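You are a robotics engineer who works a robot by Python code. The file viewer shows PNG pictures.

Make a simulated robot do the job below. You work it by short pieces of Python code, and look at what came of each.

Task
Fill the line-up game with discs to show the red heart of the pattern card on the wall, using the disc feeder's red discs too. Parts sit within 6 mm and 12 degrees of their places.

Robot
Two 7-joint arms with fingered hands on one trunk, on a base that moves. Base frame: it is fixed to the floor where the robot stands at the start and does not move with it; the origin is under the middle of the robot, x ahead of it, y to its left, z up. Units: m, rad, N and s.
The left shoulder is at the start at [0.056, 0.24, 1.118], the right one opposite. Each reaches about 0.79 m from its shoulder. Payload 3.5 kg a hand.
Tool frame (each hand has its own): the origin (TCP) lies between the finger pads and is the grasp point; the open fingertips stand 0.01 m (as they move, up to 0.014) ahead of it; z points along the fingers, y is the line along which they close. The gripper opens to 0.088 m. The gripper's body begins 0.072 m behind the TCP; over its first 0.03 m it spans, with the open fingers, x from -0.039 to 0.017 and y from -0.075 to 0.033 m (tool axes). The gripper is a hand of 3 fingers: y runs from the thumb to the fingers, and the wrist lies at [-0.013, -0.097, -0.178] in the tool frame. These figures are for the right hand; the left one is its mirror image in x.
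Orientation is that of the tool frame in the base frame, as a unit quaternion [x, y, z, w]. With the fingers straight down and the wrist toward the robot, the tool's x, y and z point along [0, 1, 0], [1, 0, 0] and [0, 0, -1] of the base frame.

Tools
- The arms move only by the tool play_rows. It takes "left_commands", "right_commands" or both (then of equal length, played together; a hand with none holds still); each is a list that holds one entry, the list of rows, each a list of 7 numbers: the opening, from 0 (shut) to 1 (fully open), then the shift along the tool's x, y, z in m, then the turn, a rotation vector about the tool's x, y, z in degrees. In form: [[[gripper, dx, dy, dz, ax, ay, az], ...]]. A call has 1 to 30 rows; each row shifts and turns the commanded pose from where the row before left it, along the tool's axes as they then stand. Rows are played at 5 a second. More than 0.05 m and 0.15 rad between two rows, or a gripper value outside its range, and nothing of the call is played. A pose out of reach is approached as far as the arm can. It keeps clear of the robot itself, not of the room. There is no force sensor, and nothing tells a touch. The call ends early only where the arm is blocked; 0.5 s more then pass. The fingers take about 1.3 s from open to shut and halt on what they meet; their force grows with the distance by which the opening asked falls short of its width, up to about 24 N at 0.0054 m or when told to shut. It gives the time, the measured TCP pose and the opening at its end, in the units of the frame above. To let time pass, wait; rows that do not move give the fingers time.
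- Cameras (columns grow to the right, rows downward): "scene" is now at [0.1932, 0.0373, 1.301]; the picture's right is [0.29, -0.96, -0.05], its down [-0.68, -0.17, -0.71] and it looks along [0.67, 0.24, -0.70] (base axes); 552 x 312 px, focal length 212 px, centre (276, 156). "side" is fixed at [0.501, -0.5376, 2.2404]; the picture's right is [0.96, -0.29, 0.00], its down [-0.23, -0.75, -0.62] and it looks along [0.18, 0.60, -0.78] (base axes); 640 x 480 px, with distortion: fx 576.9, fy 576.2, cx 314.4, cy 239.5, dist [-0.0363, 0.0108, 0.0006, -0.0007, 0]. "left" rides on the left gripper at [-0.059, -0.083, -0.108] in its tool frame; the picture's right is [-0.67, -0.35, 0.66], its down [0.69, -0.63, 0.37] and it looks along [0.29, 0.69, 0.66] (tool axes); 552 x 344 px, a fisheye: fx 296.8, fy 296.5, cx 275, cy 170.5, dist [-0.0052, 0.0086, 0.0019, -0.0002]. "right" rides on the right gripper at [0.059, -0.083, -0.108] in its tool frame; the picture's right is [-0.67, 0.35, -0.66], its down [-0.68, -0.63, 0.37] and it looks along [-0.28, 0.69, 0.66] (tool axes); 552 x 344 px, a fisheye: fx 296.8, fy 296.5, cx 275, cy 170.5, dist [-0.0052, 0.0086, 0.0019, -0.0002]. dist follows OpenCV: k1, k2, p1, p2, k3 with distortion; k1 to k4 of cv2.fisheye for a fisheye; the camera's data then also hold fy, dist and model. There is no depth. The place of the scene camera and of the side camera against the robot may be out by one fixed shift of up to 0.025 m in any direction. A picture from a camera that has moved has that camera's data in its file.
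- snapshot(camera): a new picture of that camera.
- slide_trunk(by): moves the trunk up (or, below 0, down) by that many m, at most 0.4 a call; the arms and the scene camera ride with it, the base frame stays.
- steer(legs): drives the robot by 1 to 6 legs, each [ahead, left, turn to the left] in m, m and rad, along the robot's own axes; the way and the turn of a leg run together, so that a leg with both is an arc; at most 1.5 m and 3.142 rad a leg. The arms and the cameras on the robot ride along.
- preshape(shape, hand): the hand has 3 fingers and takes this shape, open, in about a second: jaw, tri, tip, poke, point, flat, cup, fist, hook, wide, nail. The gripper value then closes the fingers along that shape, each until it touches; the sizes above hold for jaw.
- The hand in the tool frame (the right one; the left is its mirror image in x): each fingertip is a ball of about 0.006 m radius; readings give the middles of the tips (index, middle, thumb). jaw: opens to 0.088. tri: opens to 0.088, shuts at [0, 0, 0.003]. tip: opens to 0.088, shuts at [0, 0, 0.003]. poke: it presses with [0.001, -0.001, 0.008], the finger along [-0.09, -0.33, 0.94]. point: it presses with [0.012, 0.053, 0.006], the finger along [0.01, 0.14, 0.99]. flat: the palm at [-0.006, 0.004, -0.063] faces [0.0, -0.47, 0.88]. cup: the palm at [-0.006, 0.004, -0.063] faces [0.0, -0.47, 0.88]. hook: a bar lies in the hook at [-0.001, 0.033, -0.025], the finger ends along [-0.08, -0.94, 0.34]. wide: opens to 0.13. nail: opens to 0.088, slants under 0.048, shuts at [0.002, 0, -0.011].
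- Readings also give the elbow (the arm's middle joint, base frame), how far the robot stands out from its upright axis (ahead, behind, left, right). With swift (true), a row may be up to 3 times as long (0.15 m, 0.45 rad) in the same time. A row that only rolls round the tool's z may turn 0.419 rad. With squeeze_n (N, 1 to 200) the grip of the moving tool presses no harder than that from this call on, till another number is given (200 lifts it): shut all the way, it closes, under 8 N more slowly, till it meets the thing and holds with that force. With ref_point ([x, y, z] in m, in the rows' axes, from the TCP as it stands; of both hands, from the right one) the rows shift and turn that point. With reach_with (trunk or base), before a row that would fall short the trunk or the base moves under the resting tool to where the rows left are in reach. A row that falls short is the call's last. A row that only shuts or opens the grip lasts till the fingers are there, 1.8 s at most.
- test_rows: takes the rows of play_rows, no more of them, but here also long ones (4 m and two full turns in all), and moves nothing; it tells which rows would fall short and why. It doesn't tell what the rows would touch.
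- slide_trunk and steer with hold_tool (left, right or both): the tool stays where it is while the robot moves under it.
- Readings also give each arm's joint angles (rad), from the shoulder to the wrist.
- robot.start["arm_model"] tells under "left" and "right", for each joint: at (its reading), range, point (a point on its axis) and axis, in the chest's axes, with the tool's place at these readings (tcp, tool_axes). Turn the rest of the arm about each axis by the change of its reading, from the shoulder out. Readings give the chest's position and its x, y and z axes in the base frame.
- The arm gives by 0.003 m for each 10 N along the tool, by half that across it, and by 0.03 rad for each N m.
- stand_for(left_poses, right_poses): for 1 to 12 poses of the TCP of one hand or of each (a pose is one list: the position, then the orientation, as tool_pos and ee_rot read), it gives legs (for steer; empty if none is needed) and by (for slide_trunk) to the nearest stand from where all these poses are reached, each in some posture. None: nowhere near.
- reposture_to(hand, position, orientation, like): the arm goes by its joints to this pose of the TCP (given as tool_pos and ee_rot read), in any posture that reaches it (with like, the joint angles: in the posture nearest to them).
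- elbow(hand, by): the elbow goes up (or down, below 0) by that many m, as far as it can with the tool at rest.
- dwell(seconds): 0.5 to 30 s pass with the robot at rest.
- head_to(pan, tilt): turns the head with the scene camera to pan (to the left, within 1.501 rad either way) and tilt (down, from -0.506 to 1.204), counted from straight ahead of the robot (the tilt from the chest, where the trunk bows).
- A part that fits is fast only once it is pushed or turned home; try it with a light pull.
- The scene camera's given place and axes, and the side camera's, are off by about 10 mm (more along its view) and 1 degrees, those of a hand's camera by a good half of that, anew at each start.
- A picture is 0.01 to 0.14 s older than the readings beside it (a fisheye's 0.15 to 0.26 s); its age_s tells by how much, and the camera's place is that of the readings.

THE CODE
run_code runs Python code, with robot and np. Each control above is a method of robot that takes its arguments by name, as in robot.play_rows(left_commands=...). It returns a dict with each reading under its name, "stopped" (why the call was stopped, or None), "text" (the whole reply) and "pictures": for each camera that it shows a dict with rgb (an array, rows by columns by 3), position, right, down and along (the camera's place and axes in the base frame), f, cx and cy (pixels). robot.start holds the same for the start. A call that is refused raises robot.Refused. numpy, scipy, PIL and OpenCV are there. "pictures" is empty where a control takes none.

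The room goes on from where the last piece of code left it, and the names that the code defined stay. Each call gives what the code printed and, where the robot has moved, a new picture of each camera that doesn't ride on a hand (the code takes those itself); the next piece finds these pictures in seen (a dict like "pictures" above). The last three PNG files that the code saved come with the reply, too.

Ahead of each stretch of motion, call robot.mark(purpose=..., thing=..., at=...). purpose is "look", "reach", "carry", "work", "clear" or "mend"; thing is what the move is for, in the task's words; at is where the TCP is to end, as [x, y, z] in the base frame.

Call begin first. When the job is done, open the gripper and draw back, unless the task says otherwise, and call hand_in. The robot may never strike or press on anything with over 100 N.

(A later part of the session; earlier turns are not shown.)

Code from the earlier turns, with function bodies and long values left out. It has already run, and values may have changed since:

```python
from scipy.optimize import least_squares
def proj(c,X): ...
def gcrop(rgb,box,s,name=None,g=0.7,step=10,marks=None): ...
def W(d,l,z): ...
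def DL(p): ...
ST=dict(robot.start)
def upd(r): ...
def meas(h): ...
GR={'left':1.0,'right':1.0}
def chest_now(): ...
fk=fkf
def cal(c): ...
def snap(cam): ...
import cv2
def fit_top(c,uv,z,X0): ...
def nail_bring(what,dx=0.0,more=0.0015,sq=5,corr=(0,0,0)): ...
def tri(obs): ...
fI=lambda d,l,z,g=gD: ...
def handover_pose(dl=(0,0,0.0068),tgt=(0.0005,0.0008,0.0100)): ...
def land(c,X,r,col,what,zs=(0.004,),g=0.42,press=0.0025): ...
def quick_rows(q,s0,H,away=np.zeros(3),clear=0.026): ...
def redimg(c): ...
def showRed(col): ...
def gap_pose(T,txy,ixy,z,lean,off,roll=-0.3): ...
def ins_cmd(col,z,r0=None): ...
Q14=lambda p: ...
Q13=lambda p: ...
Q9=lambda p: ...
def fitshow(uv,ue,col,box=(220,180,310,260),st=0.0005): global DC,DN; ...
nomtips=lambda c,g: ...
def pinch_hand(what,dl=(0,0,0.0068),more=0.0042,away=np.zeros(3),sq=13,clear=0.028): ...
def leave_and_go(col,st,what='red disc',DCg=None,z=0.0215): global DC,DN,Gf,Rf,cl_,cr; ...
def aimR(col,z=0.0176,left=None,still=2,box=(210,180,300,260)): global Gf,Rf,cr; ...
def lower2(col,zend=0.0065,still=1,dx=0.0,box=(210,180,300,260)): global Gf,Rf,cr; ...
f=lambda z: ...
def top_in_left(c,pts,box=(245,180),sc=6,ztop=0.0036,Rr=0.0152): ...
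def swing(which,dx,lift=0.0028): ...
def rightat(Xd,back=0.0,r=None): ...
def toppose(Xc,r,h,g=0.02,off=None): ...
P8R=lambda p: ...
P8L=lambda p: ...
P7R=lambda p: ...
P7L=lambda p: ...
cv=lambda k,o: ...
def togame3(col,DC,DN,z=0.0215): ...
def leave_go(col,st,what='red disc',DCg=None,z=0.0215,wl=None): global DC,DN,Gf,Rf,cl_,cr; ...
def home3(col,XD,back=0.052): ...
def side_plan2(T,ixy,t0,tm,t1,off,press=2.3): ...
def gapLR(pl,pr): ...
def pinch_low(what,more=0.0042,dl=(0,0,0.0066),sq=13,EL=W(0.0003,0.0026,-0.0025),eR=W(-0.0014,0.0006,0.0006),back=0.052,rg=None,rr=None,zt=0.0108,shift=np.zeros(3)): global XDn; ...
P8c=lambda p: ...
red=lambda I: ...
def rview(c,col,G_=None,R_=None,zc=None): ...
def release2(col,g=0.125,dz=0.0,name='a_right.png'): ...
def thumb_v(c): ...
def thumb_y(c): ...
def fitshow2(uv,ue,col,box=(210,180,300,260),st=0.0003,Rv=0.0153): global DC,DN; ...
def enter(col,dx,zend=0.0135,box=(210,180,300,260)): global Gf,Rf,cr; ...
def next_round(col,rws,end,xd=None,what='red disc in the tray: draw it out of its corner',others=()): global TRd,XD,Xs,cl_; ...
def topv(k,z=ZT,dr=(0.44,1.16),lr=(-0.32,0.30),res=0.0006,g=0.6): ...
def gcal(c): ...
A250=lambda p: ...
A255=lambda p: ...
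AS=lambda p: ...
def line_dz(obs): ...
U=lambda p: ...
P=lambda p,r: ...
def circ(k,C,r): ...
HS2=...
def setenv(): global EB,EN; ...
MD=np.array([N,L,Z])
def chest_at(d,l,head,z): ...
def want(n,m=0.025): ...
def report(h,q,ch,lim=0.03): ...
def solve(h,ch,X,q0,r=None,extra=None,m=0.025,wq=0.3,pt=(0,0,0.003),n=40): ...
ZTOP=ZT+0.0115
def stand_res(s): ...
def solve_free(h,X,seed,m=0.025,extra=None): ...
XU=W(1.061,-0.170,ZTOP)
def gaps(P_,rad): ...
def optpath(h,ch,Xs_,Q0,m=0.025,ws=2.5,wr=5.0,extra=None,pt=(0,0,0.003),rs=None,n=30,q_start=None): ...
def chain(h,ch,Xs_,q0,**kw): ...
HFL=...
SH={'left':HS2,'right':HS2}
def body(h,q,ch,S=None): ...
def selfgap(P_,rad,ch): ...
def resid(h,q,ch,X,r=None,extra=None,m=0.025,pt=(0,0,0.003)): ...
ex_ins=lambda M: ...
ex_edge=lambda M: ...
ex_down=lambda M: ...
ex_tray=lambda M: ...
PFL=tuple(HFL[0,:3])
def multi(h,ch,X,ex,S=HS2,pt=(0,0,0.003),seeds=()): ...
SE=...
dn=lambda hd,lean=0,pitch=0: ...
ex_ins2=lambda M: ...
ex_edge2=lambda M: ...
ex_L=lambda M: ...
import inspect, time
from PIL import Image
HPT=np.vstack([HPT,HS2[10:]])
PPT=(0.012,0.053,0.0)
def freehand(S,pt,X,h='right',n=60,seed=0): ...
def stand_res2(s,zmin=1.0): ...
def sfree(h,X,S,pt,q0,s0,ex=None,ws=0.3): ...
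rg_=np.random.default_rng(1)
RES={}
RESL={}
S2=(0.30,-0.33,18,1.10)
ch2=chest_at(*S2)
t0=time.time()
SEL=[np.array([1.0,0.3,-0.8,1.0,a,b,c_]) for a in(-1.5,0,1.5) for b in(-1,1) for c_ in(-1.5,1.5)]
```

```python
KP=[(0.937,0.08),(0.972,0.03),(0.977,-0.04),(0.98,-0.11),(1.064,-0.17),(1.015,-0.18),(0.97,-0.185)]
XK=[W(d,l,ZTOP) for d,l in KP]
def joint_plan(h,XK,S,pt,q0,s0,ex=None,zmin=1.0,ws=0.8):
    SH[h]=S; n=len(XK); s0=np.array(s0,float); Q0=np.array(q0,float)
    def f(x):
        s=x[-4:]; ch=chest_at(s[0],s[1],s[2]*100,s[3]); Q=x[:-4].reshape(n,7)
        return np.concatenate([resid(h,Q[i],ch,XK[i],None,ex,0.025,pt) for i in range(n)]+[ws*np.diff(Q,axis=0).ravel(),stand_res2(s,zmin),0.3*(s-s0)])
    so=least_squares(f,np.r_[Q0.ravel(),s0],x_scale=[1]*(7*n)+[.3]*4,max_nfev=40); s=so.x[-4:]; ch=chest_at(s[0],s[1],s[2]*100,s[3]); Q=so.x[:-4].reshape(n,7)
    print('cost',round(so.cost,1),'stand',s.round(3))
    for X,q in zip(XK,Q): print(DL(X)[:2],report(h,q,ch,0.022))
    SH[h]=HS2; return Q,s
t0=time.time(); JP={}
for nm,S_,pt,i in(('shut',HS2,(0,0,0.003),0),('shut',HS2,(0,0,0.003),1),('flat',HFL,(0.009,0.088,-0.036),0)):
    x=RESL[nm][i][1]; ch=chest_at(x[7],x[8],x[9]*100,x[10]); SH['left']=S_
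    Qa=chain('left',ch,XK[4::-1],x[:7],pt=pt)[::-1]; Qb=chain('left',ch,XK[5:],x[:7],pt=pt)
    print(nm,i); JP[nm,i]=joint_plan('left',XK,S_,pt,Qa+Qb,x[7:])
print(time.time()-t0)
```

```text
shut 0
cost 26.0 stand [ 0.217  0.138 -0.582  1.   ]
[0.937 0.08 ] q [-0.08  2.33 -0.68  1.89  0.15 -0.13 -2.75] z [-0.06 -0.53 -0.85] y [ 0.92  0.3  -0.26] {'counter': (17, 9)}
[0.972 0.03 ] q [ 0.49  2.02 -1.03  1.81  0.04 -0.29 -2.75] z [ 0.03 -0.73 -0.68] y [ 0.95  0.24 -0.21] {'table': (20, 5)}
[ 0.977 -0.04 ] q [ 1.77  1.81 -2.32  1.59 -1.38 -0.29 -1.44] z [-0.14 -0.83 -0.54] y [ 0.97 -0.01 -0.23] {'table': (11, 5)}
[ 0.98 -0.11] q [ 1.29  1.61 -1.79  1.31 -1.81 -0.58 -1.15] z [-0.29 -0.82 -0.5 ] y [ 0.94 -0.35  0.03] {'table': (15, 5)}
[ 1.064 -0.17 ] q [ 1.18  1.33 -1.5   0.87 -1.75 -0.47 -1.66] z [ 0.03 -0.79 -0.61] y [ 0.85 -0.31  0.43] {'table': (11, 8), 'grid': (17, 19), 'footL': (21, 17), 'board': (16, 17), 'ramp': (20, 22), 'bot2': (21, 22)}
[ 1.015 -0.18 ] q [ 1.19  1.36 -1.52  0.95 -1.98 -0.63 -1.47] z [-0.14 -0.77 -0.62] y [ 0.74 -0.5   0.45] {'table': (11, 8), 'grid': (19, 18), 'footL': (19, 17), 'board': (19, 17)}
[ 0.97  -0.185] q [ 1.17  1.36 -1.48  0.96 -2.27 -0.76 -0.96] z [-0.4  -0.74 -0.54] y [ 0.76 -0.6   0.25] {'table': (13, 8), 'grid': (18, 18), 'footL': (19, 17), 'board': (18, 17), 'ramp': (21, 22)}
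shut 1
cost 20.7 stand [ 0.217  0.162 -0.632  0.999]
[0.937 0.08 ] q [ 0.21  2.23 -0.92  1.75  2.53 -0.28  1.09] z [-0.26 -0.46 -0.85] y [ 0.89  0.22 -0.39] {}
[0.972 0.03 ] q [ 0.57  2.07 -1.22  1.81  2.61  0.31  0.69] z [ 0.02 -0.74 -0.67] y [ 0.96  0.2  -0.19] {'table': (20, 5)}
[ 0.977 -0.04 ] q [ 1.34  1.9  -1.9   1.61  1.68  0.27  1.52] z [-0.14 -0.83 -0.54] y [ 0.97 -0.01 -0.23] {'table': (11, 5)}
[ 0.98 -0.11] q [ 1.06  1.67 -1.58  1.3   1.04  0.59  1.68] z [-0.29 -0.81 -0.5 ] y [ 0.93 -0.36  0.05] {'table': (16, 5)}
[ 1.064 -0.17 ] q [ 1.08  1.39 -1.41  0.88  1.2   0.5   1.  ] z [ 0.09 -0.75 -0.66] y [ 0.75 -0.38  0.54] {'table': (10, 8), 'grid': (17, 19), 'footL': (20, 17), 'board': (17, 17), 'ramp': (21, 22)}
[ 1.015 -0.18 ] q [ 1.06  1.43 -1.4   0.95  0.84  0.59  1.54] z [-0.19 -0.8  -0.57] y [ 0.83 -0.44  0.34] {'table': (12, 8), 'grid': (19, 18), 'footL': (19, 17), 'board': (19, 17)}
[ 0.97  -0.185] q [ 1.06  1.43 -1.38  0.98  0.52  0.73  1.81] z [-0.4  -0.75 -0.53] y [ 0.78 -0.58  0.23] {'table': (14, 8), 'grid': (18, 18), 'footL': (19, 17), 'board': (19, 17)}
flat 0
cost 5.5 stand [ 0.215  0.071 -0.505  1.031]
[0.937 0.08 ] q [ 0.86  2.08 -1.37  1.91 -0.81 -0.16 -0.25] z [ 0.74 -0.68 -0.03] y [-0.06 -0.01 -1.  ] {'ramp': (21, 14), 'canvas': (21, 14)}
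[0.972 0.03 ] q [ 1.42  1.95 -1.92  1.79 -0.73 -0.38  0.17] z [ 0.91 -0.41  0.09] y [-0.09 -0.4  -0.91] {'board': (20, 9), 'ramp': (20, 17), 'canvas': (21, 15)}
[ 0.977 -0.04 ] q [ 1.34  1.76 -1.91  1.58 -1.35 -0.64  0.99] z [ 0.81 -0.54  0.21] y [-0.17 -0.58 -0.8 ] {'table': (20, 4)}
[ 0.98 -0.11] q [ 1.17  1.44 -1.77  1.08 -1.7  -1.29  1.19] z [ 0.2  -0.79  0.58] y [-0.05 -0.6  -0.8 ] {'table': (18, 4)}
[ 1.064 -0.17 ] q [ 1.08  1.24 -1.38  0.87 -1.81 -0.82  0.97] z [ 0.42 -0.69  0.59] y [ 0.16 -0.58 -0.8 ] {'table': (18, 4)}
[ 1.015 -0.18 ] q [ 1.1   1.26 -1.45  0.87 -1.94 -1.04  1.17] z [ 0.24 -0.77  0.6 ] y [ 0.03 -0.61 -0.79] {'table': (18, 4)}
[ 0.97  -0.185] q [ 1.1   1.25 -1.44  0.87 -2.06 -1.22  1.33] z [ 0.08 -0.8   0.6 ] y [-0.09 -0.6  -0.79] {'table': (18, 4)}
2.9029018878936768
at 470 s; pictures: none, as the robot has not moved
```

```python
t0=time.time()
def rq(rg_): return np.array([rg_.uniform(0.5,1.6),rg_.uniform(0,1.3),rg_.uniform(-1.8,0),1.0,rg_.uniform(-2.5,2.5),rg_.choice([-1,1])*rg_.uniform(0.5,1.5),rg_.uniform(-2.6,2.6)])
for d,l in((0.937,0.072),(0.965,0.0),(0.965,-0.06)):
    for nm,S_,pt in(('shut',HS2,(0,0,0.003)),('flat',HFL,PFL)):
        o=sorted([sfree('right',W(d,l,ZTOP),S_,pt,rq(rg_),[(0.3,-0.35,0.18,1.1),(0.47,-0.54,0.5,1.1),(0.22,0.0,0.1,1.1)][i%3],ws=2) for i in range(30)],key=lambda a:a[0])
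        for c_,x,s in o[:2]: print(d,l,nm,round(c_,1),x[7:].round(2),s)
print(time.time()-t0)
```

```text
0.937 0.072 shut 0.1 [0.22 0.1  0.29 1.1 ] q [ 1.74  0.85 -2.32  1.   -1.09  0.76  2.24] z [ 0.11 -0.54 -0.83] y [ 0.22  0.83 -0.51] {'table': (19, 3)}
0.937 0.072 shut 0.1 [0.22 0.04 0.3  1.04] q [ 1.83  0.94 -2.01  1.15 -1.93  1.42 -1.7 ] z [-0.22  0.11 -0.97] y [ 0.72 -0.66 -0.24] {}
0.937 0.072 flat 0.3 [0.17 0.36 0.15 1.13] q [ 1.08  0.39  0.19  0.55 -0.21 -1.26 -1.63] z [ 0.67 -0.74 -0.08] y [-0.05  0.06 -1.  ] {'counter': (17, 4)}
0.937 0.072 flat 1.0 [0.16 0.33 0.29 1.16] q [ 1.3   0.88 -2.11  0.57  1.69 -0.99 -1.15] z [ 0.64 -0.75 -0.14] y [-0.12  0.08 -0.99] {'counter': (21, 4)}
0.965 0.0 shut 1.9 [0.22 0.2  0.52 1.17] q [ 1.21  1.37 -2.32  1.21  1.27 -0.61  0.77] z [ 0.08 -0.79 -0.61] y [ 0.71  0.48 -0.52] {'table': (9, 3), 'footL': (19, 9)}
0.965 0.0 shut 3.6 [ 0.45 -0.54  0.32  1.  ] q [ 1.71  0.09 -1.53  0.57 -2.21  0.29 -1.21] z [-0.34  0.79 -0.51] y [ 0.94  0.33 -0.13] {'table': (11, 5), 'grid': (19, 14), 'footR': (16, 14), 'board': (15, 14), 'panel': (18, 14)}
0.965 0.0 flat 4.7 [ 0.57 -0.55  0.65  1.07] q [ 1.36  0.21 -0.44  0.75  1.02 -1.69 -2.78] z [-0.05  0.81 -0.59] y [ 0.25 -0.56 -0.79] {'grid': (16, 13), 'board': (17, 12)}
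0.965 0.0 flat 6.2 [ 0.4  -0.53  0.35  1.  ] q [ 1.36  0.21 -0.65  0.91  1.52 -0.68  1.71] z [-0.57  0.82  0.01] y [ 0.62  0.45 -0.64] {'grid': (12, 14), 'board': (12, 14), 'panel': (17, 14)}
0.965 -0.06 shut 4.8 [ 0.49 -0.54  0.49  1.03] q [ 1.76  0.31 -1.44  0.66 -1.96  1.42  1.69] z [ 0.56 -0.13 -0.82] y [-0.67  0.51 -0.54] {'table': (18, 3), 'grid': (18, 13), 'board': (15, 13)}
0.965 -0.06 shut 9.7 [ 0.41 -0.56  0.48  1.11] q [ 1.06  0.3  -0.67  0.72  0.5  -0.48  2.02] z [-0.25  0.82 -0.51] y [ 0.96  0.13 -0.25] {'table': (9, 5), 'grid': (13, 14), 'footR': (17, 12), 'panel': (15, 12)}
0.965 -0.06 flat 1.6 [ 0.45 -0.54  0.35  1.14] q [ 1.1  -0.01 -0.57  0.52  1.79 -0.52  1.15] z [-0.49  0.87  0.03] y [ 0.59  0.36 -0.72] {'grid': (20, 11), 'footR': (21, 12), 'panel': (21, 14)}
0.965 -0.06 flat 1.7 [0.22 0.01 0.33 1.1 ] q [ 1.14  1.23 -1.85  0.77  0.02  1.49  2.77] z [-0.5   0.87  0.03] y [ 0.6   0.37 -0.72] {'grid': (20, 11), 'footR': (21, 12), 'panel': (21, 14)}
25.571314096450806
at 470 s; pictures: none, as the robot has not moved
```

```python
t0=time.time(); FD=np.array([0,0.88,0.47]); ex_fd=lambda M:np.r_[max(0,(M@FD)[2]+0.85)/0.03]
for h,pt in(('right',PFL),('left',(0.009,0.088,-0.036))):
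  for d,l in((0.965,-0.03),):
    o=sorted([sfree(h,W(d,l,ZTOP),HFL,pt,rq(rg_),[(0.3,-0.35,0.18,1.15),(0.23,-0.1,0.3,1.2),(0.22,0.0,0.1,1.1)][i%3] if h=='right' else [(0.3,-0.35,0.0,1.15),(0.23,-0.1,-0.3,1.2),(0.22,0.0,-0.1,1.1)][i%3],ex=ex_fd,ws=2) for i in range(45)],key=lambda a:a[0]); RES['lane',h]=o
    for c_,x,s in o[:6]: print(h,d,l,round(c_,1),x[7:].round(2),s)
print(time.time()-t0)
```

```text
right 0.965 -0.03 2.9 [0.22 0.41 0.49 1.16] q [ 0.43  1.51 -1.48  0.69 -1.16  1.03 -2.77] z [-0.5   0.12 -0.86] y [ 0.61 -0.65 -0.45] {'board': (21, 12)}
right 0.965 -0.03 3.0 [0.2  0.08 0.35 1.09] q [ 1.32  1.36 -1.51  1.13 -1.46  1.27 -2.21] z [-0.47  0.56 -0.68] y [ 0.55 -0.42 -0.72] {'grid': (19, 13), 'board': (17, 12)}
right 0.965 -0.03 4.8 [ 0.39 -0.52  0.52  1.02] q [ 1.88  0.44 -1.95  0.51 -1.1   1.27 -1.85] z [-0.62  0.47 -0.63] y [ 0.65 -0.15 -0.74] {'grid': (20, 11), 'board': (15, 12)}
right 0.965 -0.03 7.0 [ 0.22 -0.    0.29  1.13] q [ 1.59  0.9  -2.39  0.84 -2.66 -0.9   1.21] z [-0.19  0.92 -0.35] y [ 0.33 -0.28 -0.9 ] {'grid': (19, 13), 'board': (14, 12)}
right 0.965 -0.03 29.5 [0.18 0.08 0.49 1.2 ] q [ 1.08  1.25 -2.26  0.76 -0.38  0.41  0.68] z [ 0.72 -0.39 -0.58] y [-0.27  0.6  -0.75] {'grid': (14, 13), 'board': (3, 11)}
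right 0.965 -0.03 31.3 [ 0.47 -0.54  0.52  1.06] q [ 1.6   0.6  -1.42  1.13 -2.48  1.42  2.34] z [ 0.7  -0.25 -0.66] y [-0.29  0.75 -0.59] {'grid': (8, 14), 'board': (5, 11)}
left 0.965 -0.03 0.0 [ 0.22  0.01 -0.16  1.09] q [ 1.19  0.46 -0.32  0.62  1.85 -1.36  1.73] z [-0.18 -0.98 -0.11] y [ 0.42  0.02 -0.91] {}
left 0.965 -0.03 0.0 [ 0.2  -0.03 -0.18  1.09] q [ 1.25  0.7  -0.9   0.62 -1.39  1.24 -2.3 ] z [-0.24 -0.96 -0.13] y [ 0.45  0.01 -0.89] {}
left 0.965 -0.03 0.0 [ 0.21 -0.01 -0.33  1.15] q [ 0.71  0.74 -0.16  0.85  1.93 -1.27  1.7 ] z [-0.16 -0.98 -0.12] y [ 0.41  0.04 -0.91] {}
left 0.965 -0.03 0.1 [ 0.21 -0.01 -0.46  1.22] q [ 1.06  1.   -2.32  0.67 -1.92 -1.05  0.65] z [-0.18 -0.98 -0.11] y [ 0.42  0.02 -0.91] {}
left 0.965 -0.03 3.0 [ 0.38 -0.52 -0.02  1.16] q [ 1.04  1.09 -1.21  0.8   2.27 -1.48  1.05] z [-0.47 -0.55 -0.69] y [ 0.55  0.43 -0.71] {'grid': (19, 13), 'board': (17, 12)}
left 0.965 -0.03 3.5 [ 0.21 -0.01 -0.35  1.15] q [ 0.84  0.97 -0.69  0.95 -2.28  1.33  2.05] z [ 0.01  0.45 -0.89] y [ 0.27 -0.86 -0.43] {'grid': (21, 13), 'board': (17, 12)}
14.596964359283447
at 470 s; pictures: none, as the robot has not moved
```

```python
t0=time.time(); PFLL=(0.0005,0.0875,-0.036); PFR=(-0.0005,0.0875,-0.036)
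KP=[(0.937,0.08),(0.968,0.04),(0.972,-0.02),(0.96,-0.09)]; XK=[W(d,l,ZTOP) for d,l in KP]
ex_2t=lambda M:np.r_[M[2,0]/0.03,ex_fd(M)]
for i in(0,1,2,3):
    x=RES['lane','left'][i][1]; JP['lane',i]=joint_plan('left',XK,HFL,PFLL,[x[:7]]*4,x[7:],ex=ex_2t,zmin=1.1)
for nm,S_,pt in(('shut',HS2,(0,0,0.003)),('flat',HFL,PFL)):
    for S2_ in((0.30,-0.33,18,1.10),(0.34,-0.42,25,1.12)):
        c_,q,s=multi('right',chest_at(*S2_),W(0.96,-0.097,ZTOP),None,S_,pt,[rq(rg_) for i in range(25)]); print(nm,S2_,round(c_,1),s)
print(time.time()-t0)
```

```text
cost 130.3 stand [ 0.215  0.054 -0.38   1.175]
[0.937 0.08 ] q [ 0.68  0.75 -0.1   0.91  1.6  -1.57  2.45] z [ 0.01 -0.9  -0.44] y [ 0.03  0.44 -0.9 ] {'board': (18, 15)}
[0.968 0.04 ] q [ 0.48  0.82 -0.24  1.16  1.38 -0.71  2.79] z [ 0.57 -0.82 -0.04] y [ 0.05  0.08 -1.  ] {'board': (10, 8), 'ramp': (19, 18)}
[ 0.972 -0.02 ] q [ 0.7   0.79 -0.42  0.89  1.81 -0.82  2.28] z [ 0.3  -0.95 -0.05] y [ 0.11  0.09 -0.99] {'grid': (19, 12), 'board': (8, 8)}
[ 0.96 -0.09] q [ 0.75  0.67 -0.45  0.61  2.62 -0.86  1.52] z [ 0.2  -0.93  0.32] y [ 0.15 -0.29 -0.94] {'grid': (2, 12), 'footL': (19, 10), 'board': (-12, 15), 'bot2': (21, 19)}
cost 146.7 stand [ 0.208 -0.019 -0.205  1.107]
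[0.937 0.08 ] q [ 0.97  0.93 -0.65  1.06 -1.87  1.16 -1.14] z [ 0.35 -0.9  -0.26] y [-0.05  0.26 -0.97] {'board': (17, 15)}
[0.968 0.04 ] q [ 1.02  0.84 -0.66  0.91 -1.69  1.04 -1.37] z [ 0.3  -0.95 -0.12] y [ 0.09  0.16 -0.98] {'board': (10, 8)}
[ 0.972 -0.02 ] q [ 1.04  0.72 -0.61  0.88 -1.72  0.94 -1.31] z [ 0.33 -0.94 -0.03] y [ 0.11  0.07 -0.99] {'grid': (18, 12), 'board': (8, 15)}
[ 0.96 -0.09] q [ 1.05  0.6  -0.58  0.64 -1.17  1.   -1.93] z [ 0.18 -0.94  0.3 ] y [ 0.15 -0.28 -0.95] {'grid': (3, 12), 'footL': (20, 10), 'board': (-14, 15), 'ramp': (14, 20), 'bot2': (11, 19)}
cost 49.6 stand [ 0.215  0.128 -0.573  1.168]
[0.937 0.08 ] q [ 0.39  1.05 -0.13  1.1   1.9  -1.77  2.11] z [-0.54 -0.59 -0.6 ] y [ 0.41  0.44 -0.8 ] {}
[0.968 0.04 ] q [ 0.61  1.03 -0.4   0.97  1.75 -1.69  2.01] z [-0.53 -0.43 -0.74] y [ 0.58  0.45 -0.68] {'grid': (20, 13), 'board': (16, 12)}
[ 0.972 -0.02 ] q [ 0.41  1.08 -0.33  1.11  1.83 -0.82  2.45] z [ 0.15 -0.97 -0.2 ] y [ 0.13  0.22 -0.97] {'grid': (20, 13), 'board': (10, 8)}
[ 0.96 -0.09] q [ 0.96  1.13 -1.24  0.84  2.5  -0.73  2.18] z [ 0.03 -0.96 -0.27] y [ 0.08  0.27 -0.96] {'grid': (18, 17), 'board': (14, 9), 'cup': (19, 15)}
cost 65.8 stand [ 0.192 -0.049 -0.587  1.209]
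[0.937 0.08 ] q [ 0.91  1.46 -2.32  0.93 -2.18 -0.9   1.23] z [ 0.2 -0.9 -0.4] y [-0.06  0.39 -0.92] {'board': (18, 15)}
[0.968 0.04 ] q [ 0.67  1.49 -2.01  1.15 -1.15 -0.86  0.66] z [ 0.73 -0.68  0.07] y [ 0.05 -0.05 -1.  ] {'board': (13, 8)}
[ 0.972 -0.02 ] q [ 0.84  1.37 -2.17  0.91 -1.69 -0.95  0.88] z [ 0.3  -0.95 -0.05] y [ 0.11  0.09 -0.99] {'grid': (19, 12), 'board': (8, 8)}
[ 0.96 -0.09] q [ 1.18  0.99 -2.31  0.62 -1.43  0.92  1.57] z [ 0.67  0.66 -0.35] y [-0.23 -0.26 -0.94] {'grid': (12, 15), 'board': (5, 11)}
shut (0.3, -0.33, 18, 1.1) 1.9 q [ 1.49  0.28 -1.84  0.5   0.08  0.58  0.73] z [ 0.4   0.38 -0.84] y [-0.24  0.92  0.3 ] {'grid': (20, 12), 'footR': (21, 11), 'board': (21, 13)}
shut (0.34, -0.42, 25, 1.12) 4.0 q [ 1.46  0.17 -1.98  0.42 -2.45 -0.46 -2.27] z [ 0.39  0.39 -0.83] y [-0.21  0.92  0.33] {'grid': (21, 12), 'footR': (19, 11)}
flat (0.3, -0.33, 18, 1.1) 0.7 q [ 1.53  0.43 -1.82  0.74 -0.05  0.73 -2.72] z [-0.46  0.89 -0.01] y [ 0.54  0.27 -0.8 ] {'grid': (21, 11)}
flat (0.34, -0.42, 25, 1.12) 0.7 q [ 1.11  0.19 -0.55  0.73  1.74 -0.9   1.58] z [-0.41  0.91 -0.02] y [ 0.52  0.22 -0.83] {'grid': (21, 11)}
10.095348119735718
at 470 s; pictures: none, as the robot has not moved
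```

```python
t0=time.time(); PFL_=(0.009,0.088,-0.036)
KP=[(0.937,0.08),(0.966,0.04),(0.969,-0.01),(0.962,-0.085)]; XK=[W(d,l,ZTOP) for d,l in KP]
for i in(0,2):
    x=RES['lane','left'][i][1]; JP['lane',i]=joint_plan('left',XK,HFL,PFL_,[x[:7]]*4,x[7:],ex=ex_fd,zmin=1.1)
o=sorted([sfree('left',XK[-1],HS2,(0,0,0.003),rq(rg_),[(0.23,0.1,-0.3,1.15),(0.23,-0.1,-0.3,1.2),(0.22,0.0,-0.1,1.1)][i%3],ws=2) for i in range(45)],key=lambda a:a[0])
for c_,x,s in o[:5]: print(round(c_,1),x[7:].round(2),s)
for i in(0,1):
    x=o[i][1]; JP['laneS',i]=joint_plan('left',XK,HS2,(0,0,0.003),[x[:7]]*4,x[7:],zmin=1.05)
print(time.time()-t0)
```

```text
cost 5.1 stand [ 0.215  0.066 -0.289  1.108]
[0.937 0.08 ] q [ 1.    0.81 -0.45  0.92  1.99 -2.02  1.42] z [-0.76 -0.28 -0.59] y [ 0.62 -0.07 -0.78] {'grid': (11, 7)}
[0.966 0.04 ] q [ 0.95  0.83 -0.5   0.98  1.92 -1.55  1.34] z [-0.6  -0.56 -0.57] y [ 0.72 -0.08 -0.69] {'grid': (17, 8)}
[ 0.969 -0.01 ] q [ 1.    0.81 -0.63  0.91  2.08 -1.22  1.49] z [-0.43 -0.85 -0.3 ] y [ 0.61 -0.03 -0.79] {}
[ 0.962 -0.085] q [ 1.19  0.69 -0.93  0.64  2.48 -1.09  1.41] z [-0.37 -0.92 -0.1 ] y [ 0.48 -0.1  -0.87] {'grid': (16, 13), 'board': (18, 14)}
cost 4.9 stand [ 0.213  0.082 -0.395  1.136]
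[0.937 0.08 ] q [ 0.68  0.94 -0.27  1.11  1.9  -1.72  1.91] z [-0.52 -0.68 -0.52] y [ 0.5   0.25 -0.83] {}
[0.966 0.04 ] q [ 0.65  0.88 -0.2   1.08  1.82 -1.42  1.76] z [-0.39 -0.83 -0.4 ] y [ 0.56  0.13 -0.82] {}
[ 0.969 -0.01 ] q [ 0.71  0.82 -0.25  1.    1.85 -1.3   1.66] z [-0.38 -0.87 -0.31] y [ 0.57  0.04 -0.82] {}
[ 0.962 -0.085] q [ 0.86  0.73 -0.35  0.77  2.06 -1.19  1.53] z [-0.37 -0.92 -0.1 ] y [ 0.48 -0.1  -0.87] {'grid': (16, 13), 'board': (18, 14)}
1.1 [ 0.22  0.06 -0.49  1.1 ] q [ 0.92  1.24 -1.45  0.94  0.41  0.62  2.21] z [-0.34 -0.81 -0.48] y [ 0.94 -0.3  -0.15] {'table': (9, 5), 'board': (21, 14), 'counter': (21, 14)}
1.5 [ 0.21  0.03 -0.31  1.11] q [ 1.12  0.8  -1.21  0.67  2.61 -0.55  0.35] z [-0.27 -0.78 -0.56] y [ 0.95 -0.12 -0.28] {'table': (11, 5), 'footL': (19, 11), 'board': (20, 13)}
1.5 [ 0.22  0.07 -0.34  1.12] q [ 1.09  0.74 -1.14  0.57  2.55 -0.55  0.36] z [-0.27 -0.78 -0.56] y [ 0.95 -0.12 -0.29] {'table': (11, 5), 'footL': (19, 11), 'board': (20, 13)}
1.7 [ 0.22  0.1  -0.4   1.07] q [ 1.25  1.13 -1.5   1.08 -0.66  0.26 -2.7 ] z [-0.27 -0.79 -0.56] y [ 0.95 -0.11 -0.3 ] {'table': (11, 5), 'footL': (20, 11), 'board': (20, 13)}
1.7 [ 0.22  0.06 -0.4   1.06] q [ 1.16  1.27 -1.4   1.19 -0.67  0.27 -2.75] z [-0.27 -0.79 -0.56] y [ 0.95 -0.11 -0.3 ] {'table': (11, 5), 'footL': (20, 11), 'board': (20, 13)}
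cost 1.8 stand [ 0.214 -0.008 -0.542  1.128]
[0.937 0.08 ] q [ 1.03  1.74 -2.03  1.38  0.52  0.26  2.2 ] z [-0.25 -0.37 -0.89] y [ 0.97 -0.07 -0.24] {}
[0.966 0.04 ] q [ 0.7   1.64 -1.67  1.25  0.84  0.41  2.32] z [-0.13 -0.75 -0.65] y [ 0.9   0.19 -0.4 ] {'table': (14, 5)}
[ 0.969 -0.01 ] q [ 0.53  1.49 -1.39  1.07  0.69  0.64  2.11] z [-0.21 -0.8  -0.56] y [ 0.96 -0.07 -0.26] {'table': (11, 5)}
[ 0.962 -0.085] q [ 0.57  1.42 -1.22  1.08  0.37  0.46  2.4 ] z [-0.27 -0.79 -0.56] y [ 0.95 -0.12 -0.28] {'table': (11, 5), 'footL': (19, 11), 'board': (21, 13)}
cost 1.8 stand [ 0.213 -0.01  -0.372  1.116]
[0.937 0.08 ] q [ 1.37  1.44 -2.02  1.3   2.29 -0.31  0.75] z [-0.25 -0.4  -0.88] y [ 0.95  0.06 -0.3 ] {}
[0.966 0.04 ] q [ 1.09  1.38 -1.64  1.18  2.6  -0.27  0.78] z [-0.1  -0.74 -0.66] y [ 0.86  0.27 -0.43] {'table': (15, 5)}
[ 0.969 -0.01 ] q [ 0.89  1.25 -1.25  1.06  2.61 -0.35  0.52] z [-0.16 -0.78 -0.6 ] y [ 0.93  0.09 -0.36] {'table': (12, 5)}
[ 0.962 -0.085] q [ 0.88  1.04 -1.02  0.87  2.61 -0.53  0.3 ] z [-0.27 -0.78 -0.56] y [ 0.95 -0.12 -0.28] {'table': (11, 5), 'footL': (19, 11), 'board': (20, 13)}
10.564434289932251
at 470 s; pictures: none, as the robot has not moved
```

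```python
robot.mark(purpose='reach',thing='red disc behind the game',at=[float(a) for a in W(0.937,0.08,0.80)])
r=upd(robot.preshape(shape='flat',hand='left')); print(r['text'][:900])
GR['left']=1.0
c=snap('left'); gcrop(c['rgb'],(0,0,552,344),2,'a_left.png',g=0.6,step=50); print(c['tips'])
s=snap('side'); a=gcrop(s['rgb'],(110,220,250,330),6,None,g=0.7,step=0); s2=snap('scene'); b=gcrop(s2['rgb'],(180,202,320,312),6,None,g=0.7,step=0); Image.fromarray(np.hstack([a,b])).save('a_2.png')
```

```text
clock: 471.3
left_tool_pos: [0.4184, 0.4712, 0.8324]
left_ee_rot: [0.615, 0.777, 0.075, 0.112]
left_opening: 0.0807
left_shape: flat
left_fingertips: [[-0.0092, 0.0764, -0.0157], [0.0083, 0.0854, -0.0122], [-0.0388, 0.0439, -0.0377]]
left_joint angles: [0.468, 1.005, -1.312, 2.334, 0.12, -1.531, 2.105]
left_elbow: [0.1539, 0.7147, 1.0531]
right_tool_pos: [0.8381, 0.1763, 0.9422]
right_ee_rot: [0.616, 0.775, 0.118, -0.077]
right_opening: 0.0129
right_shape: tip
right_fingertips: [[-0.0006, 0.0139, 0.0047], [-0.0068, -0.0034, -0.04], [-0.0002, -0.0147, 0.0016]]
right_joint angles: [0.965, 0.771, -0.733, 1.225, 1.173, -1.005, 0.949]
right_elbow: [0.5111, -0.0817, 1.1062]
trunk travel left (down, up): [-0.29, 0.164]
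robot x, y, heading: [0.1353, 0.2211, 0.267]
stands out: [0.697, 0.261, 0.532, 0.469]
chest position: [0.1307, 0.2224, 1.2143]
chest axes: [[0.9618, 0.263, -0.0757], [-0.2637, 0.
[[-0.0092  0.0764 -0.0157]
 [ 0.0083  0.0854 -0.0122]
 [-0.0388  0.0439 -0.0377]]
at 471 s; pictures: scene, side, a_left.png, a_2.png
```

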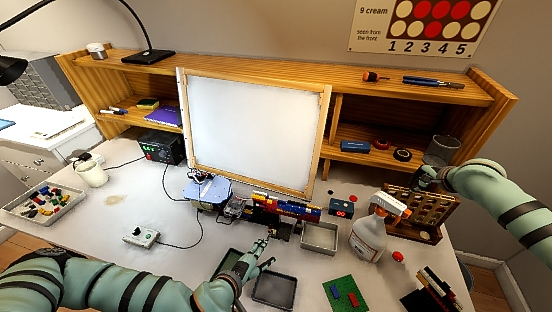

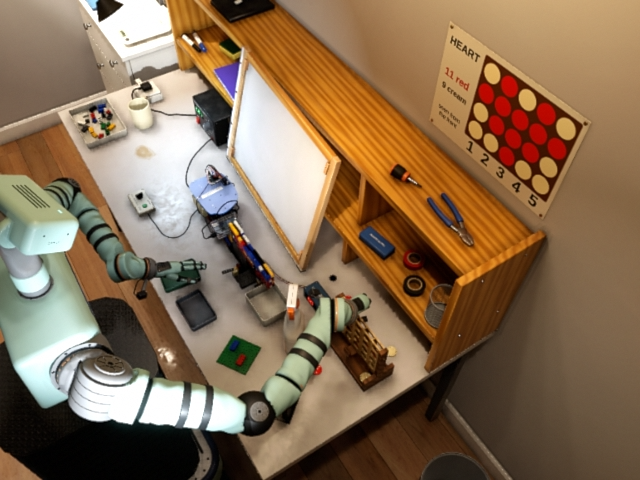

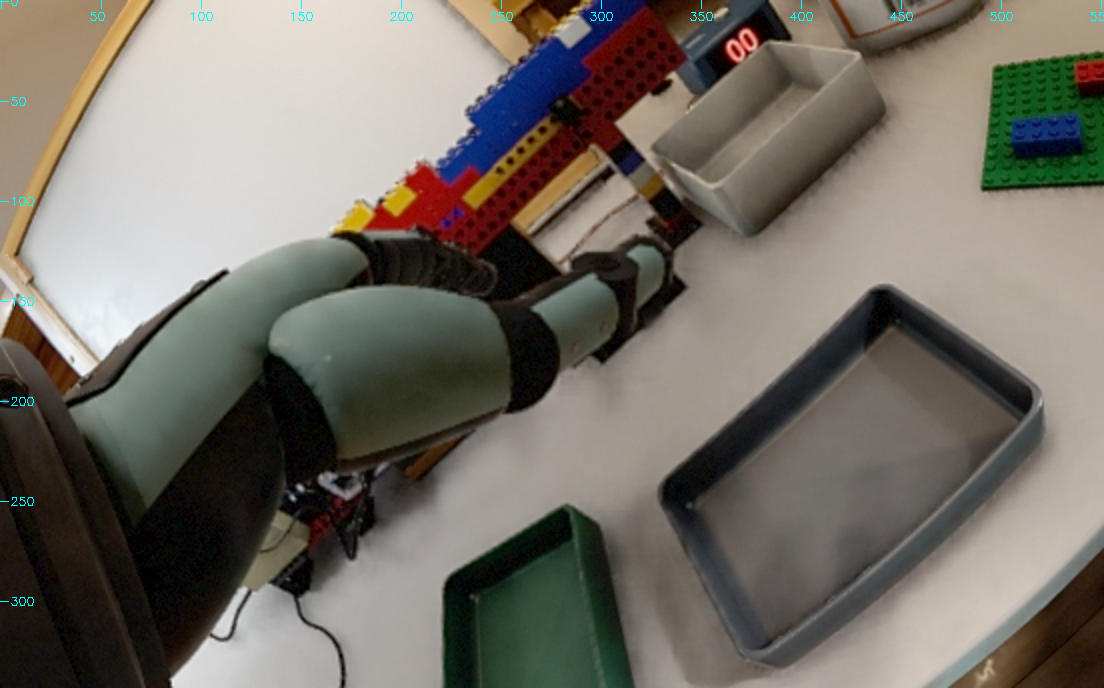

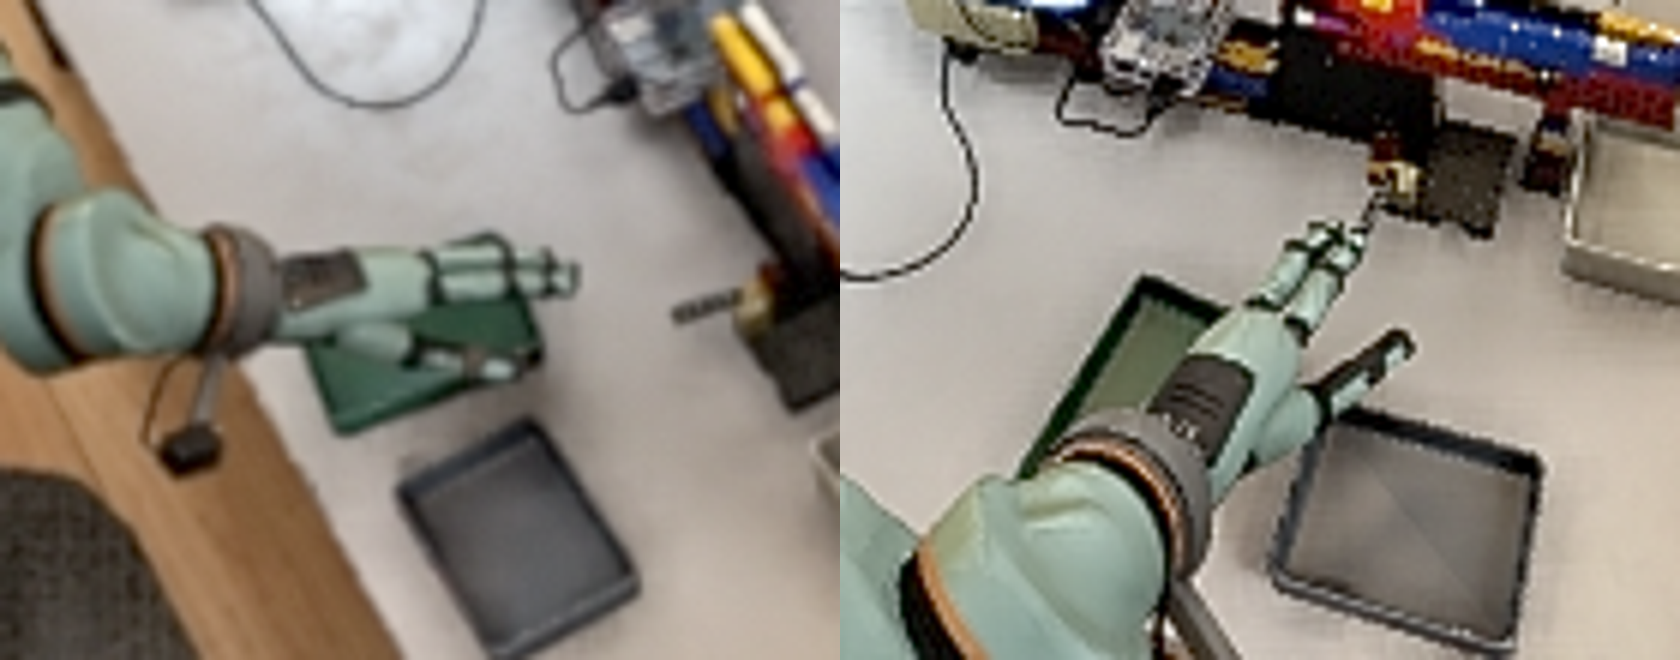

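```python
HFL=np.vstack([np.array([[-8.3,85.4,-12.2,6],[9.2,76.4,-15.7,6],[-9,68,-26,9],[-9,46,-42,11],[8,54,-33,10],[-9,22,-59,14],[6,22,-59,14],[38.8,43.9,-37.7,7],[31,18,-54,10],[16,-18,-76,17]],float)/1000,HS2[10:]]); PFL=tuple(HFL[0,:3]); PFL_=(0.0083,0.0854,-0.0122)
def overlay(k,h,S,box,sc,p=None,r=None,arm=True):
    if p is None: p,r=meas(h)
    S=S.copy()
    if h=='left': S[:,0]*=-1
    P_=p+r.apply(S[:,:3]); rad=S[:,3]
    if arm:
        tw,Rw,B_,rb=body(h,np.array(ST[h+'_joint angles']),chest_now()); P_=np.vstack([P_,B_[-8:]@MD]); rad=np.r_[rad,rb[-8:]]
    im=gcrop(k['rgb'],box,sc,None,g=0.7,step=0); uv=proj(k,P_); dist=(P_-k['position'])@k['along']
    for u,d_,ra in zip(uv,dist,rad):
        if d_>0.03: cv2.circle(im,tuple(int(a) for a in(u-box[:2]+0.5)*sc),int(ra/d_*k['f']*sc),(255,255,0),1,cv2.LINE_AA)
    return im
a=overlay(cal(s),'left',HFL,(110,220,250,330),6); b=overlay(cal(s2),'left',HFL,(180,202,320,312),6); Image.fromarray(np.hstack([a,b])).save('a_2.png')
Image.fromarray(overlay(cal(c),'left',HFL[:10],(0,60,400,300),3,arm=False)).save('a_left.png')
```

```text
at 471 s; pictures: a_2.png, a_left.png
```

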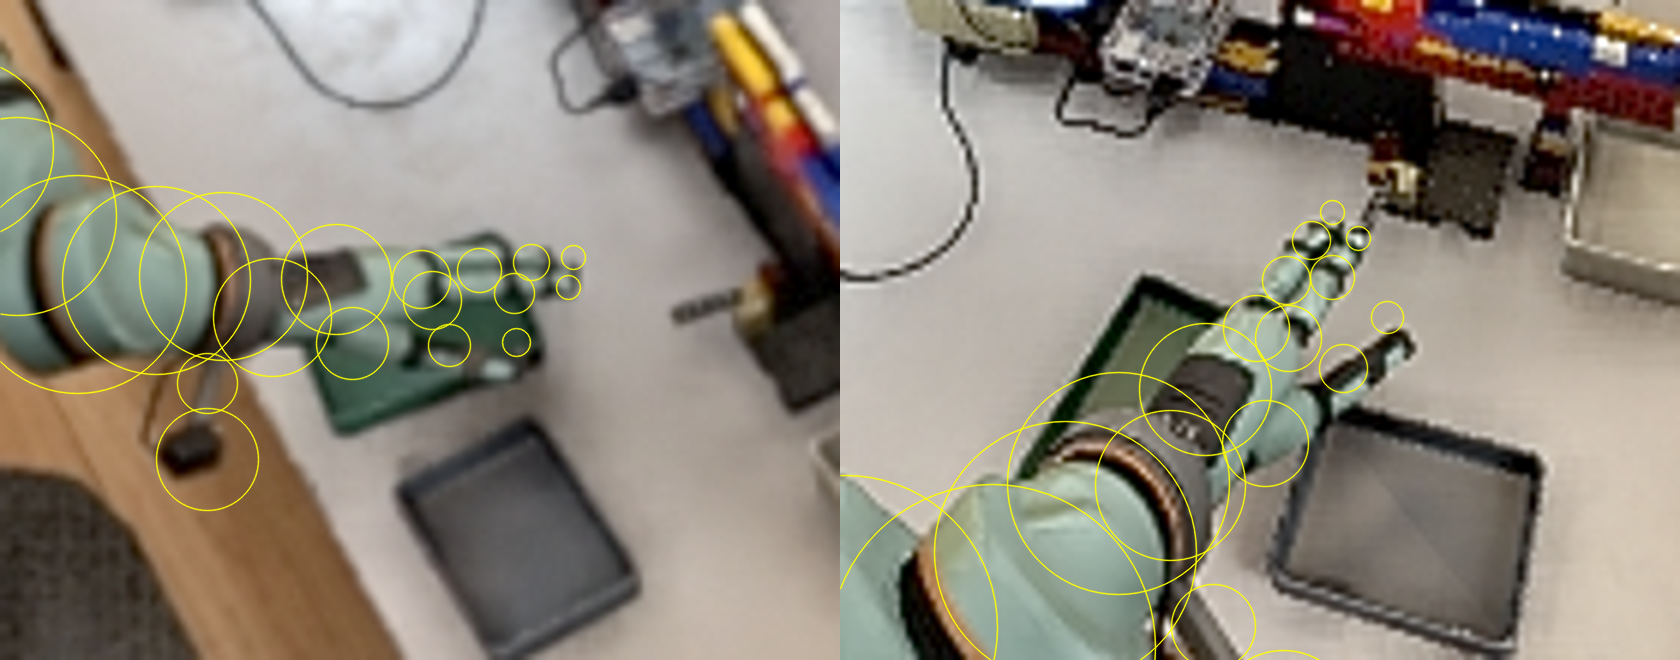

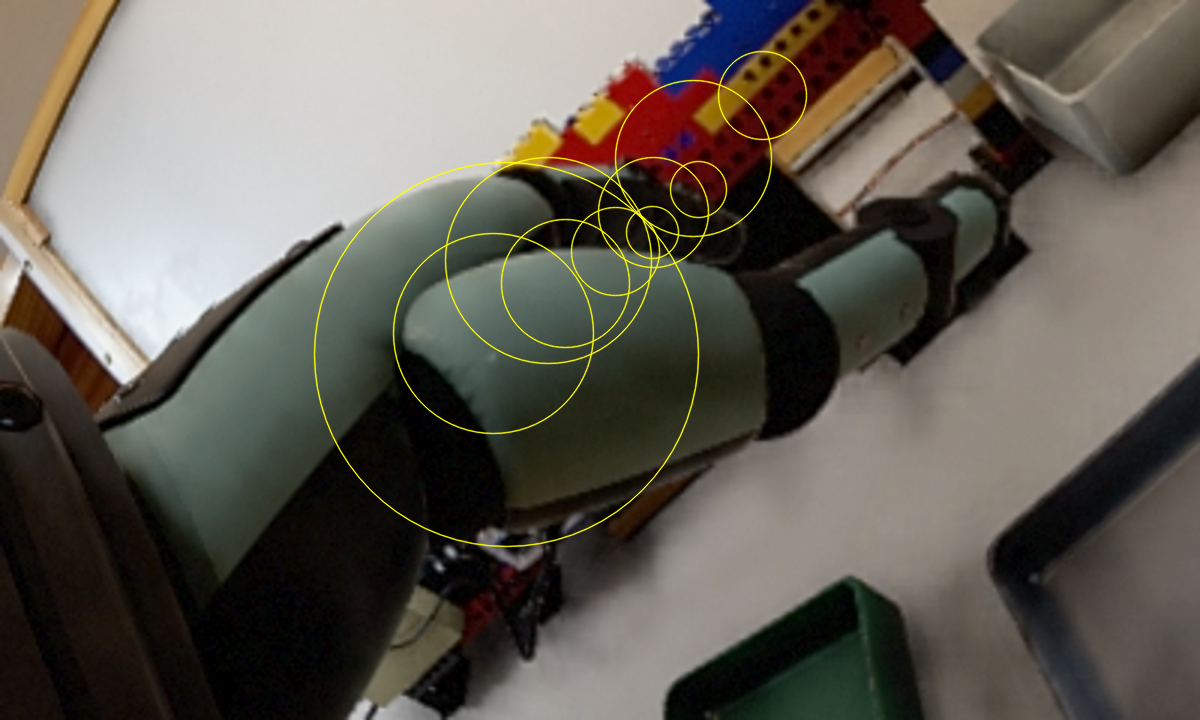

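```python
c=snap('left'); print(c['tips'],c['age_s'],ST['clock'],ST['left_opening']); s=snap('side'); s2=snap('scene')
a=overlay(cal(s),'left',HFL,(110,220,250,330),6); b=overlay(cal(s2),'left',HFL,(180,202,320,312),6); Image.fromarray(np.hstack([a,b])).save('a_2.png')
Image.fromarray(overlay(cal(c),'left',HFL[:10],(0,60,400,300),3,arm=False)).save('a_left.png')
```

```text
[[-0.0092  0.0764 -0.0157]
 [ 0.0083  0.0854 -0.0122]
 [-0.0388  0.0439 -0.0377]] 0.245 471.3 0.0807
at 471 s; pictures: a_2.png, a_left.png
```

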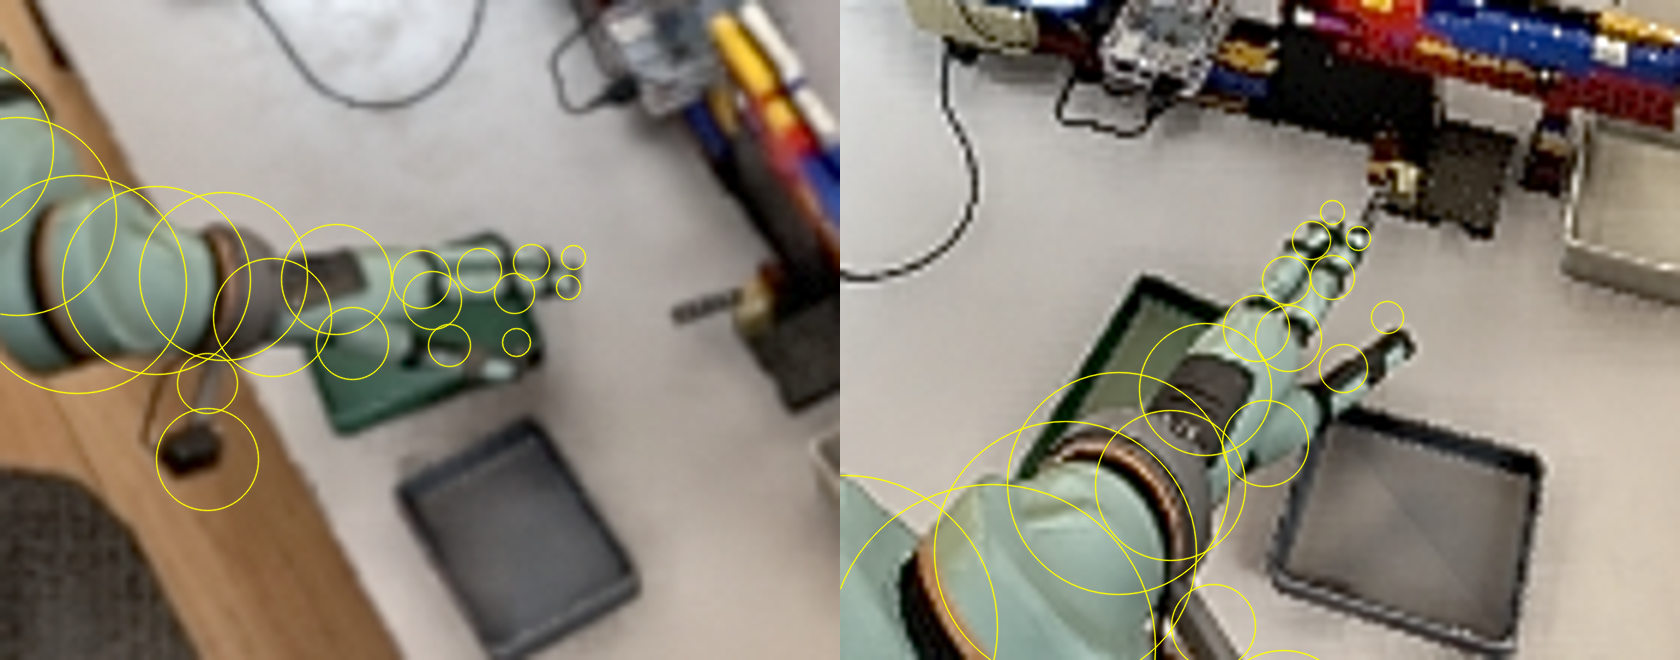

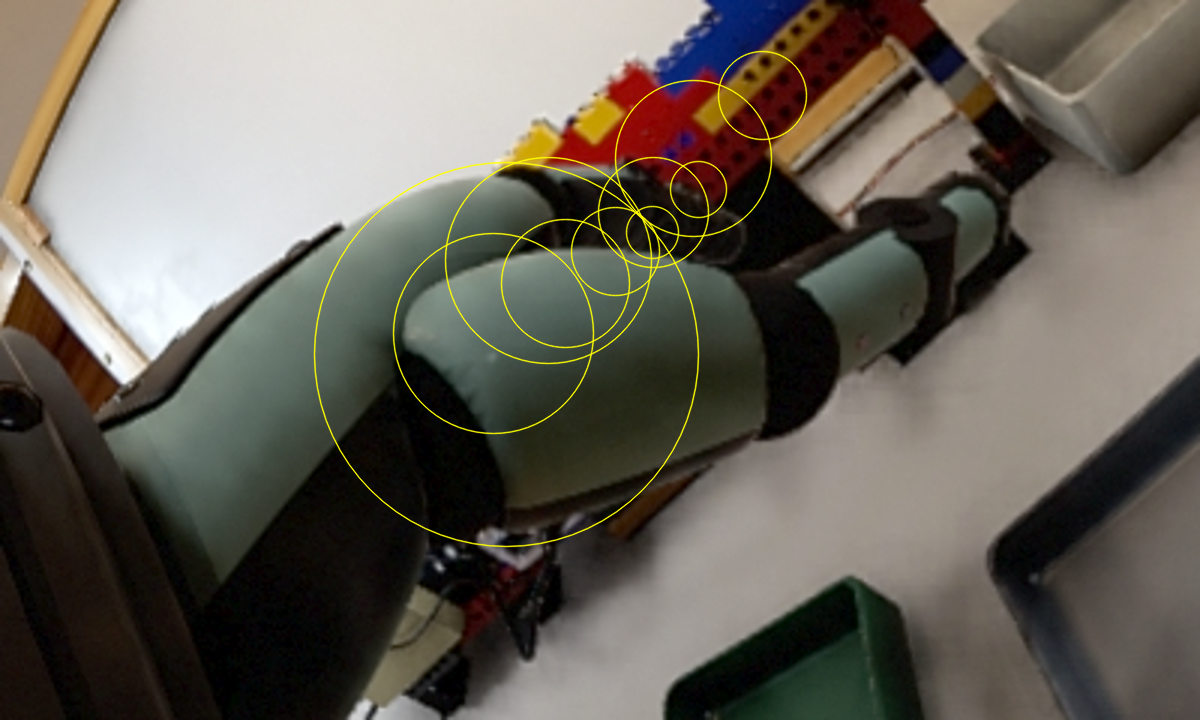

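```python
t0=time.time()
HFL[0,:3]=[-0.009,0.088,-0.016]; HFL[1,:3]=[0.009,0.079,-0.019]; HFL[7,:3]=[0.036,0.046,-0.04]; PFL=tuple(HFL[0,:3]); PFL_=(0.009,0.088,-0.016)
o=sorted([sfree('right',XU,HFL,PFL,rq(rg_),[(0.3,-0.35,0.18,1.1),(0.47,-0.54,0.5,1.1),(0.22,0.0,0.1,1.1)][i%3],ws=2) for i in range(45)],key=lambda a:a[0]); RES['under','right']=o
for c_,x,s in o[:6]: print('under right',round(c_,1),x[7:].round(2),s)
o=sorted([sfree('left',XU,HFL,PFL_,rq(rg_),[(0.23,0.1,-0.3,1.05),(0.33,-0.4,0.0,1.05),(0.23,0.3,-0.4,1.05)][i%3],ws=2) for i in range(45)],key=lambda a:a[0]); RES['under','left']=o
for c_,x,s in o[:4]: print('under left',round(c_,1),x[7:].round(2),s)
o=sorted([sfree('left',W(0.96,-0.085,ZTOP),HFL,PFL_,rq(rg_),[(0.23,0.1,-0.3,1.15),(0.23,-0.1,-0.3,1.2),(0.22,0.0,-0.1,1.1)][i%3],ws=2) for i in range(45)],key=lambda a:a[0]); RES['lane','left']=o
for c_,x,s in o[:8]: print('lane left',round(c_,1),x[7:].round(2),s)
print(time.time()-t0)
```

```text
under right 12.1 [ 0.22 -0.01  0.1   1.1 ] q [ 1.43  0.79 -2.01  0.76 -2.01 -0.43 -0.37] z [ 0.23  0.93 -0.29] y [ 0.86 -0.33 -0.39] {'grid': (19, 13), 'footR': (20, 11), 'panel': (8, 10)}
under right 12.1 [ 0.22 -0.01  0.11  1.08] q [ 0.95  0.7  -0.49  0.88 -1.69  0.57 -2.36] z [ 0.23  0.93 -0.29] y [ 0.86 -0.33 -0.39] {'grid': (19, 13), 'footR': (20, 11), 'panel': (7, 10)}
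under right 12.1 [ 0.46 -0.54  0.5   1.04] q [ 0.69  0.23 -0.34  1.74  2.35  1.45 -1.05] z [ 0.23  0.93 -0.29] y [ 0.86 -0.33 -0.39] {'grid': (19, 13), 'footR': (20, 11), 'panel': (7, 10)}
under right 12.1 [ 0.19 -0.04  0.07  1.03] q [ 1.37  0.78 -1.23  0.86 -1.06  0.3  -2.25] z [ 0.23  0.93 -0.29] y [ 0.86 -0.33 -0.39] {'grid': (19, 13), 'footR': (20, 11), 'panel': (7, 10)}
under right 12.2 [0.22 0.   0.2  1.08] q [ 1.28  1.2  -1.71  1.12  1.03  0.3   2.3 ] z [ 0.23  0.93 -0.29] y [ 0.86 -0.33 -0.39] {'grid': (19, 13), 'footR': (20, 11), 'panel': (8, 10)}
under right 34.0 [0.21 0.   0.1  1.1 ] q [ 1.22  0.72 -1.26  0.57  1.71 -0.31 -0.74] z [ 0.43 -0.3  -0.85] y [0.67 0.73 0.08] {'table': (5, 4), 'grid': (15, 15), 'footR': (15, 15), 'panel': (0, 5)}
under left 0.9 [ 0.2   0.13 -0.61  1.02] q [ 1.01  1.43 -1.44  0.95 -1.62 -0.78  1.08] z [ 0.55 -0.66  0.51] y [ 0.03 -0.59 -0.81] {'table': (15, 4), 'footL': (20, 14), 'board': (20, 14)}
under left 3.1 [ 0.21  0.12 -0.56  1.02] q [ 1.29  1.45 -1.77  1.13 -2.06 -0.61 -0.96] z [-0.36 -0.76 -0.54] y [ 0.9  -0.44  0.04] {'table': (12, 3), 'footL': (16, 14), 'board': (16, 14)}
under left 3.4 [ 0.21  0.2  -0.71  1.03] q [ 0.94  1.53 -1.56  1.03  0.88  0.67  1.82] z [-0.36 -0.77 -0.53] y [ 0.89 -0.45  0.04] {'table': (13, 3), 'footL': (16, 14), 'board': (16, 14)}
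under left 4.1 [ 0.22  0.12 -0.53  1.08] q [ 0.97  1.05 -1.16  0.65  0.04  0.74  2.51] z [-0.41 -0.86 -0.29] y [ 0.91 -0.37 -0.17] {'table': (15, 3), 'footL': (18, 14), 'board': (16, 14), 'ramp': (19, 21), 'bot2': (19, 21)}
lane left 0.2 [ 0.22  0.07 -0.33  1.15] q [ 1.02  0.75 -1.08  0.6  -0.52  0.57 -0.81] z [ 0.82 -0.57 -0.05] y [-0.44 -0.56 -0.71] {'table': (14, 4)}
lane left 0.2 [ 0.2  -0.02 -0.34  1.14] q [ 0.81  0.9  -0.71  0.72 -0.87  0.73 -0.77] z [ 0.82 -0.57 -0.05] y [-0.44 -0.56 -0.7 ] {'table': (14, 4)}
lane left 0.2 [ 0.22  0.02 -0.36  1.16] q [ 0.85  0.8  -0.79  0.55 -0.67  0.79 -1.07] z [ 0.77 -0.64  0.02] y [-0.43 -0.53 -0.73] {'table': (14, 4)}
lane left 0.2 [ 0.22  0.09 -0.33  1.11] q [ 1.47  0.89 -2.12  0.89 -1.89 -0.54  1.92] z [ 0.82 -0.57 -0.05] y [-0.44 -0.56 -0.71] {'table': (14, 4)}
lane left 0.2 [ 0.21 -0.02 -0.36  1.14] q [ 1.15  1.07 -1.81  0.82 -2.23 -0.68  2.08] z [ 0.82 -0.57 -0.05] y [-0.44 -0.56 -0.71] {'table': (14, 4)}
lane left 0.2 [ 0.22 -0.01 -0.46  1.19] q [ 0.54  0.94 -0.56  0.62 -0.63  0.83 -1.18] z [ 0.76 -0.65  0.02] y [-0.43 -0.53 -0.73] {'table': (14, 4)}
lane left 0.4 [ 0.22  0.09 -0.32  1.13] q [ 1.34  0.76 -1.89  0.63 -2.55 -0.93  0.76] z [-0.35 -0.94 -0.03] y [ 0.53 -0.18 -0.83] {}
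lane left 0.5 [ 0.21 -0.01 -0.42  1.18] q [ 0.93  1.08 -1.57  0.74 -2.61 -1.02  0.63] z [-0.35 -0.94 -0.03] y [ 0.54 -0.18 -0.83] {}
18.810858488082886
at 471 s; pictures: none, as the robot has not moved
```

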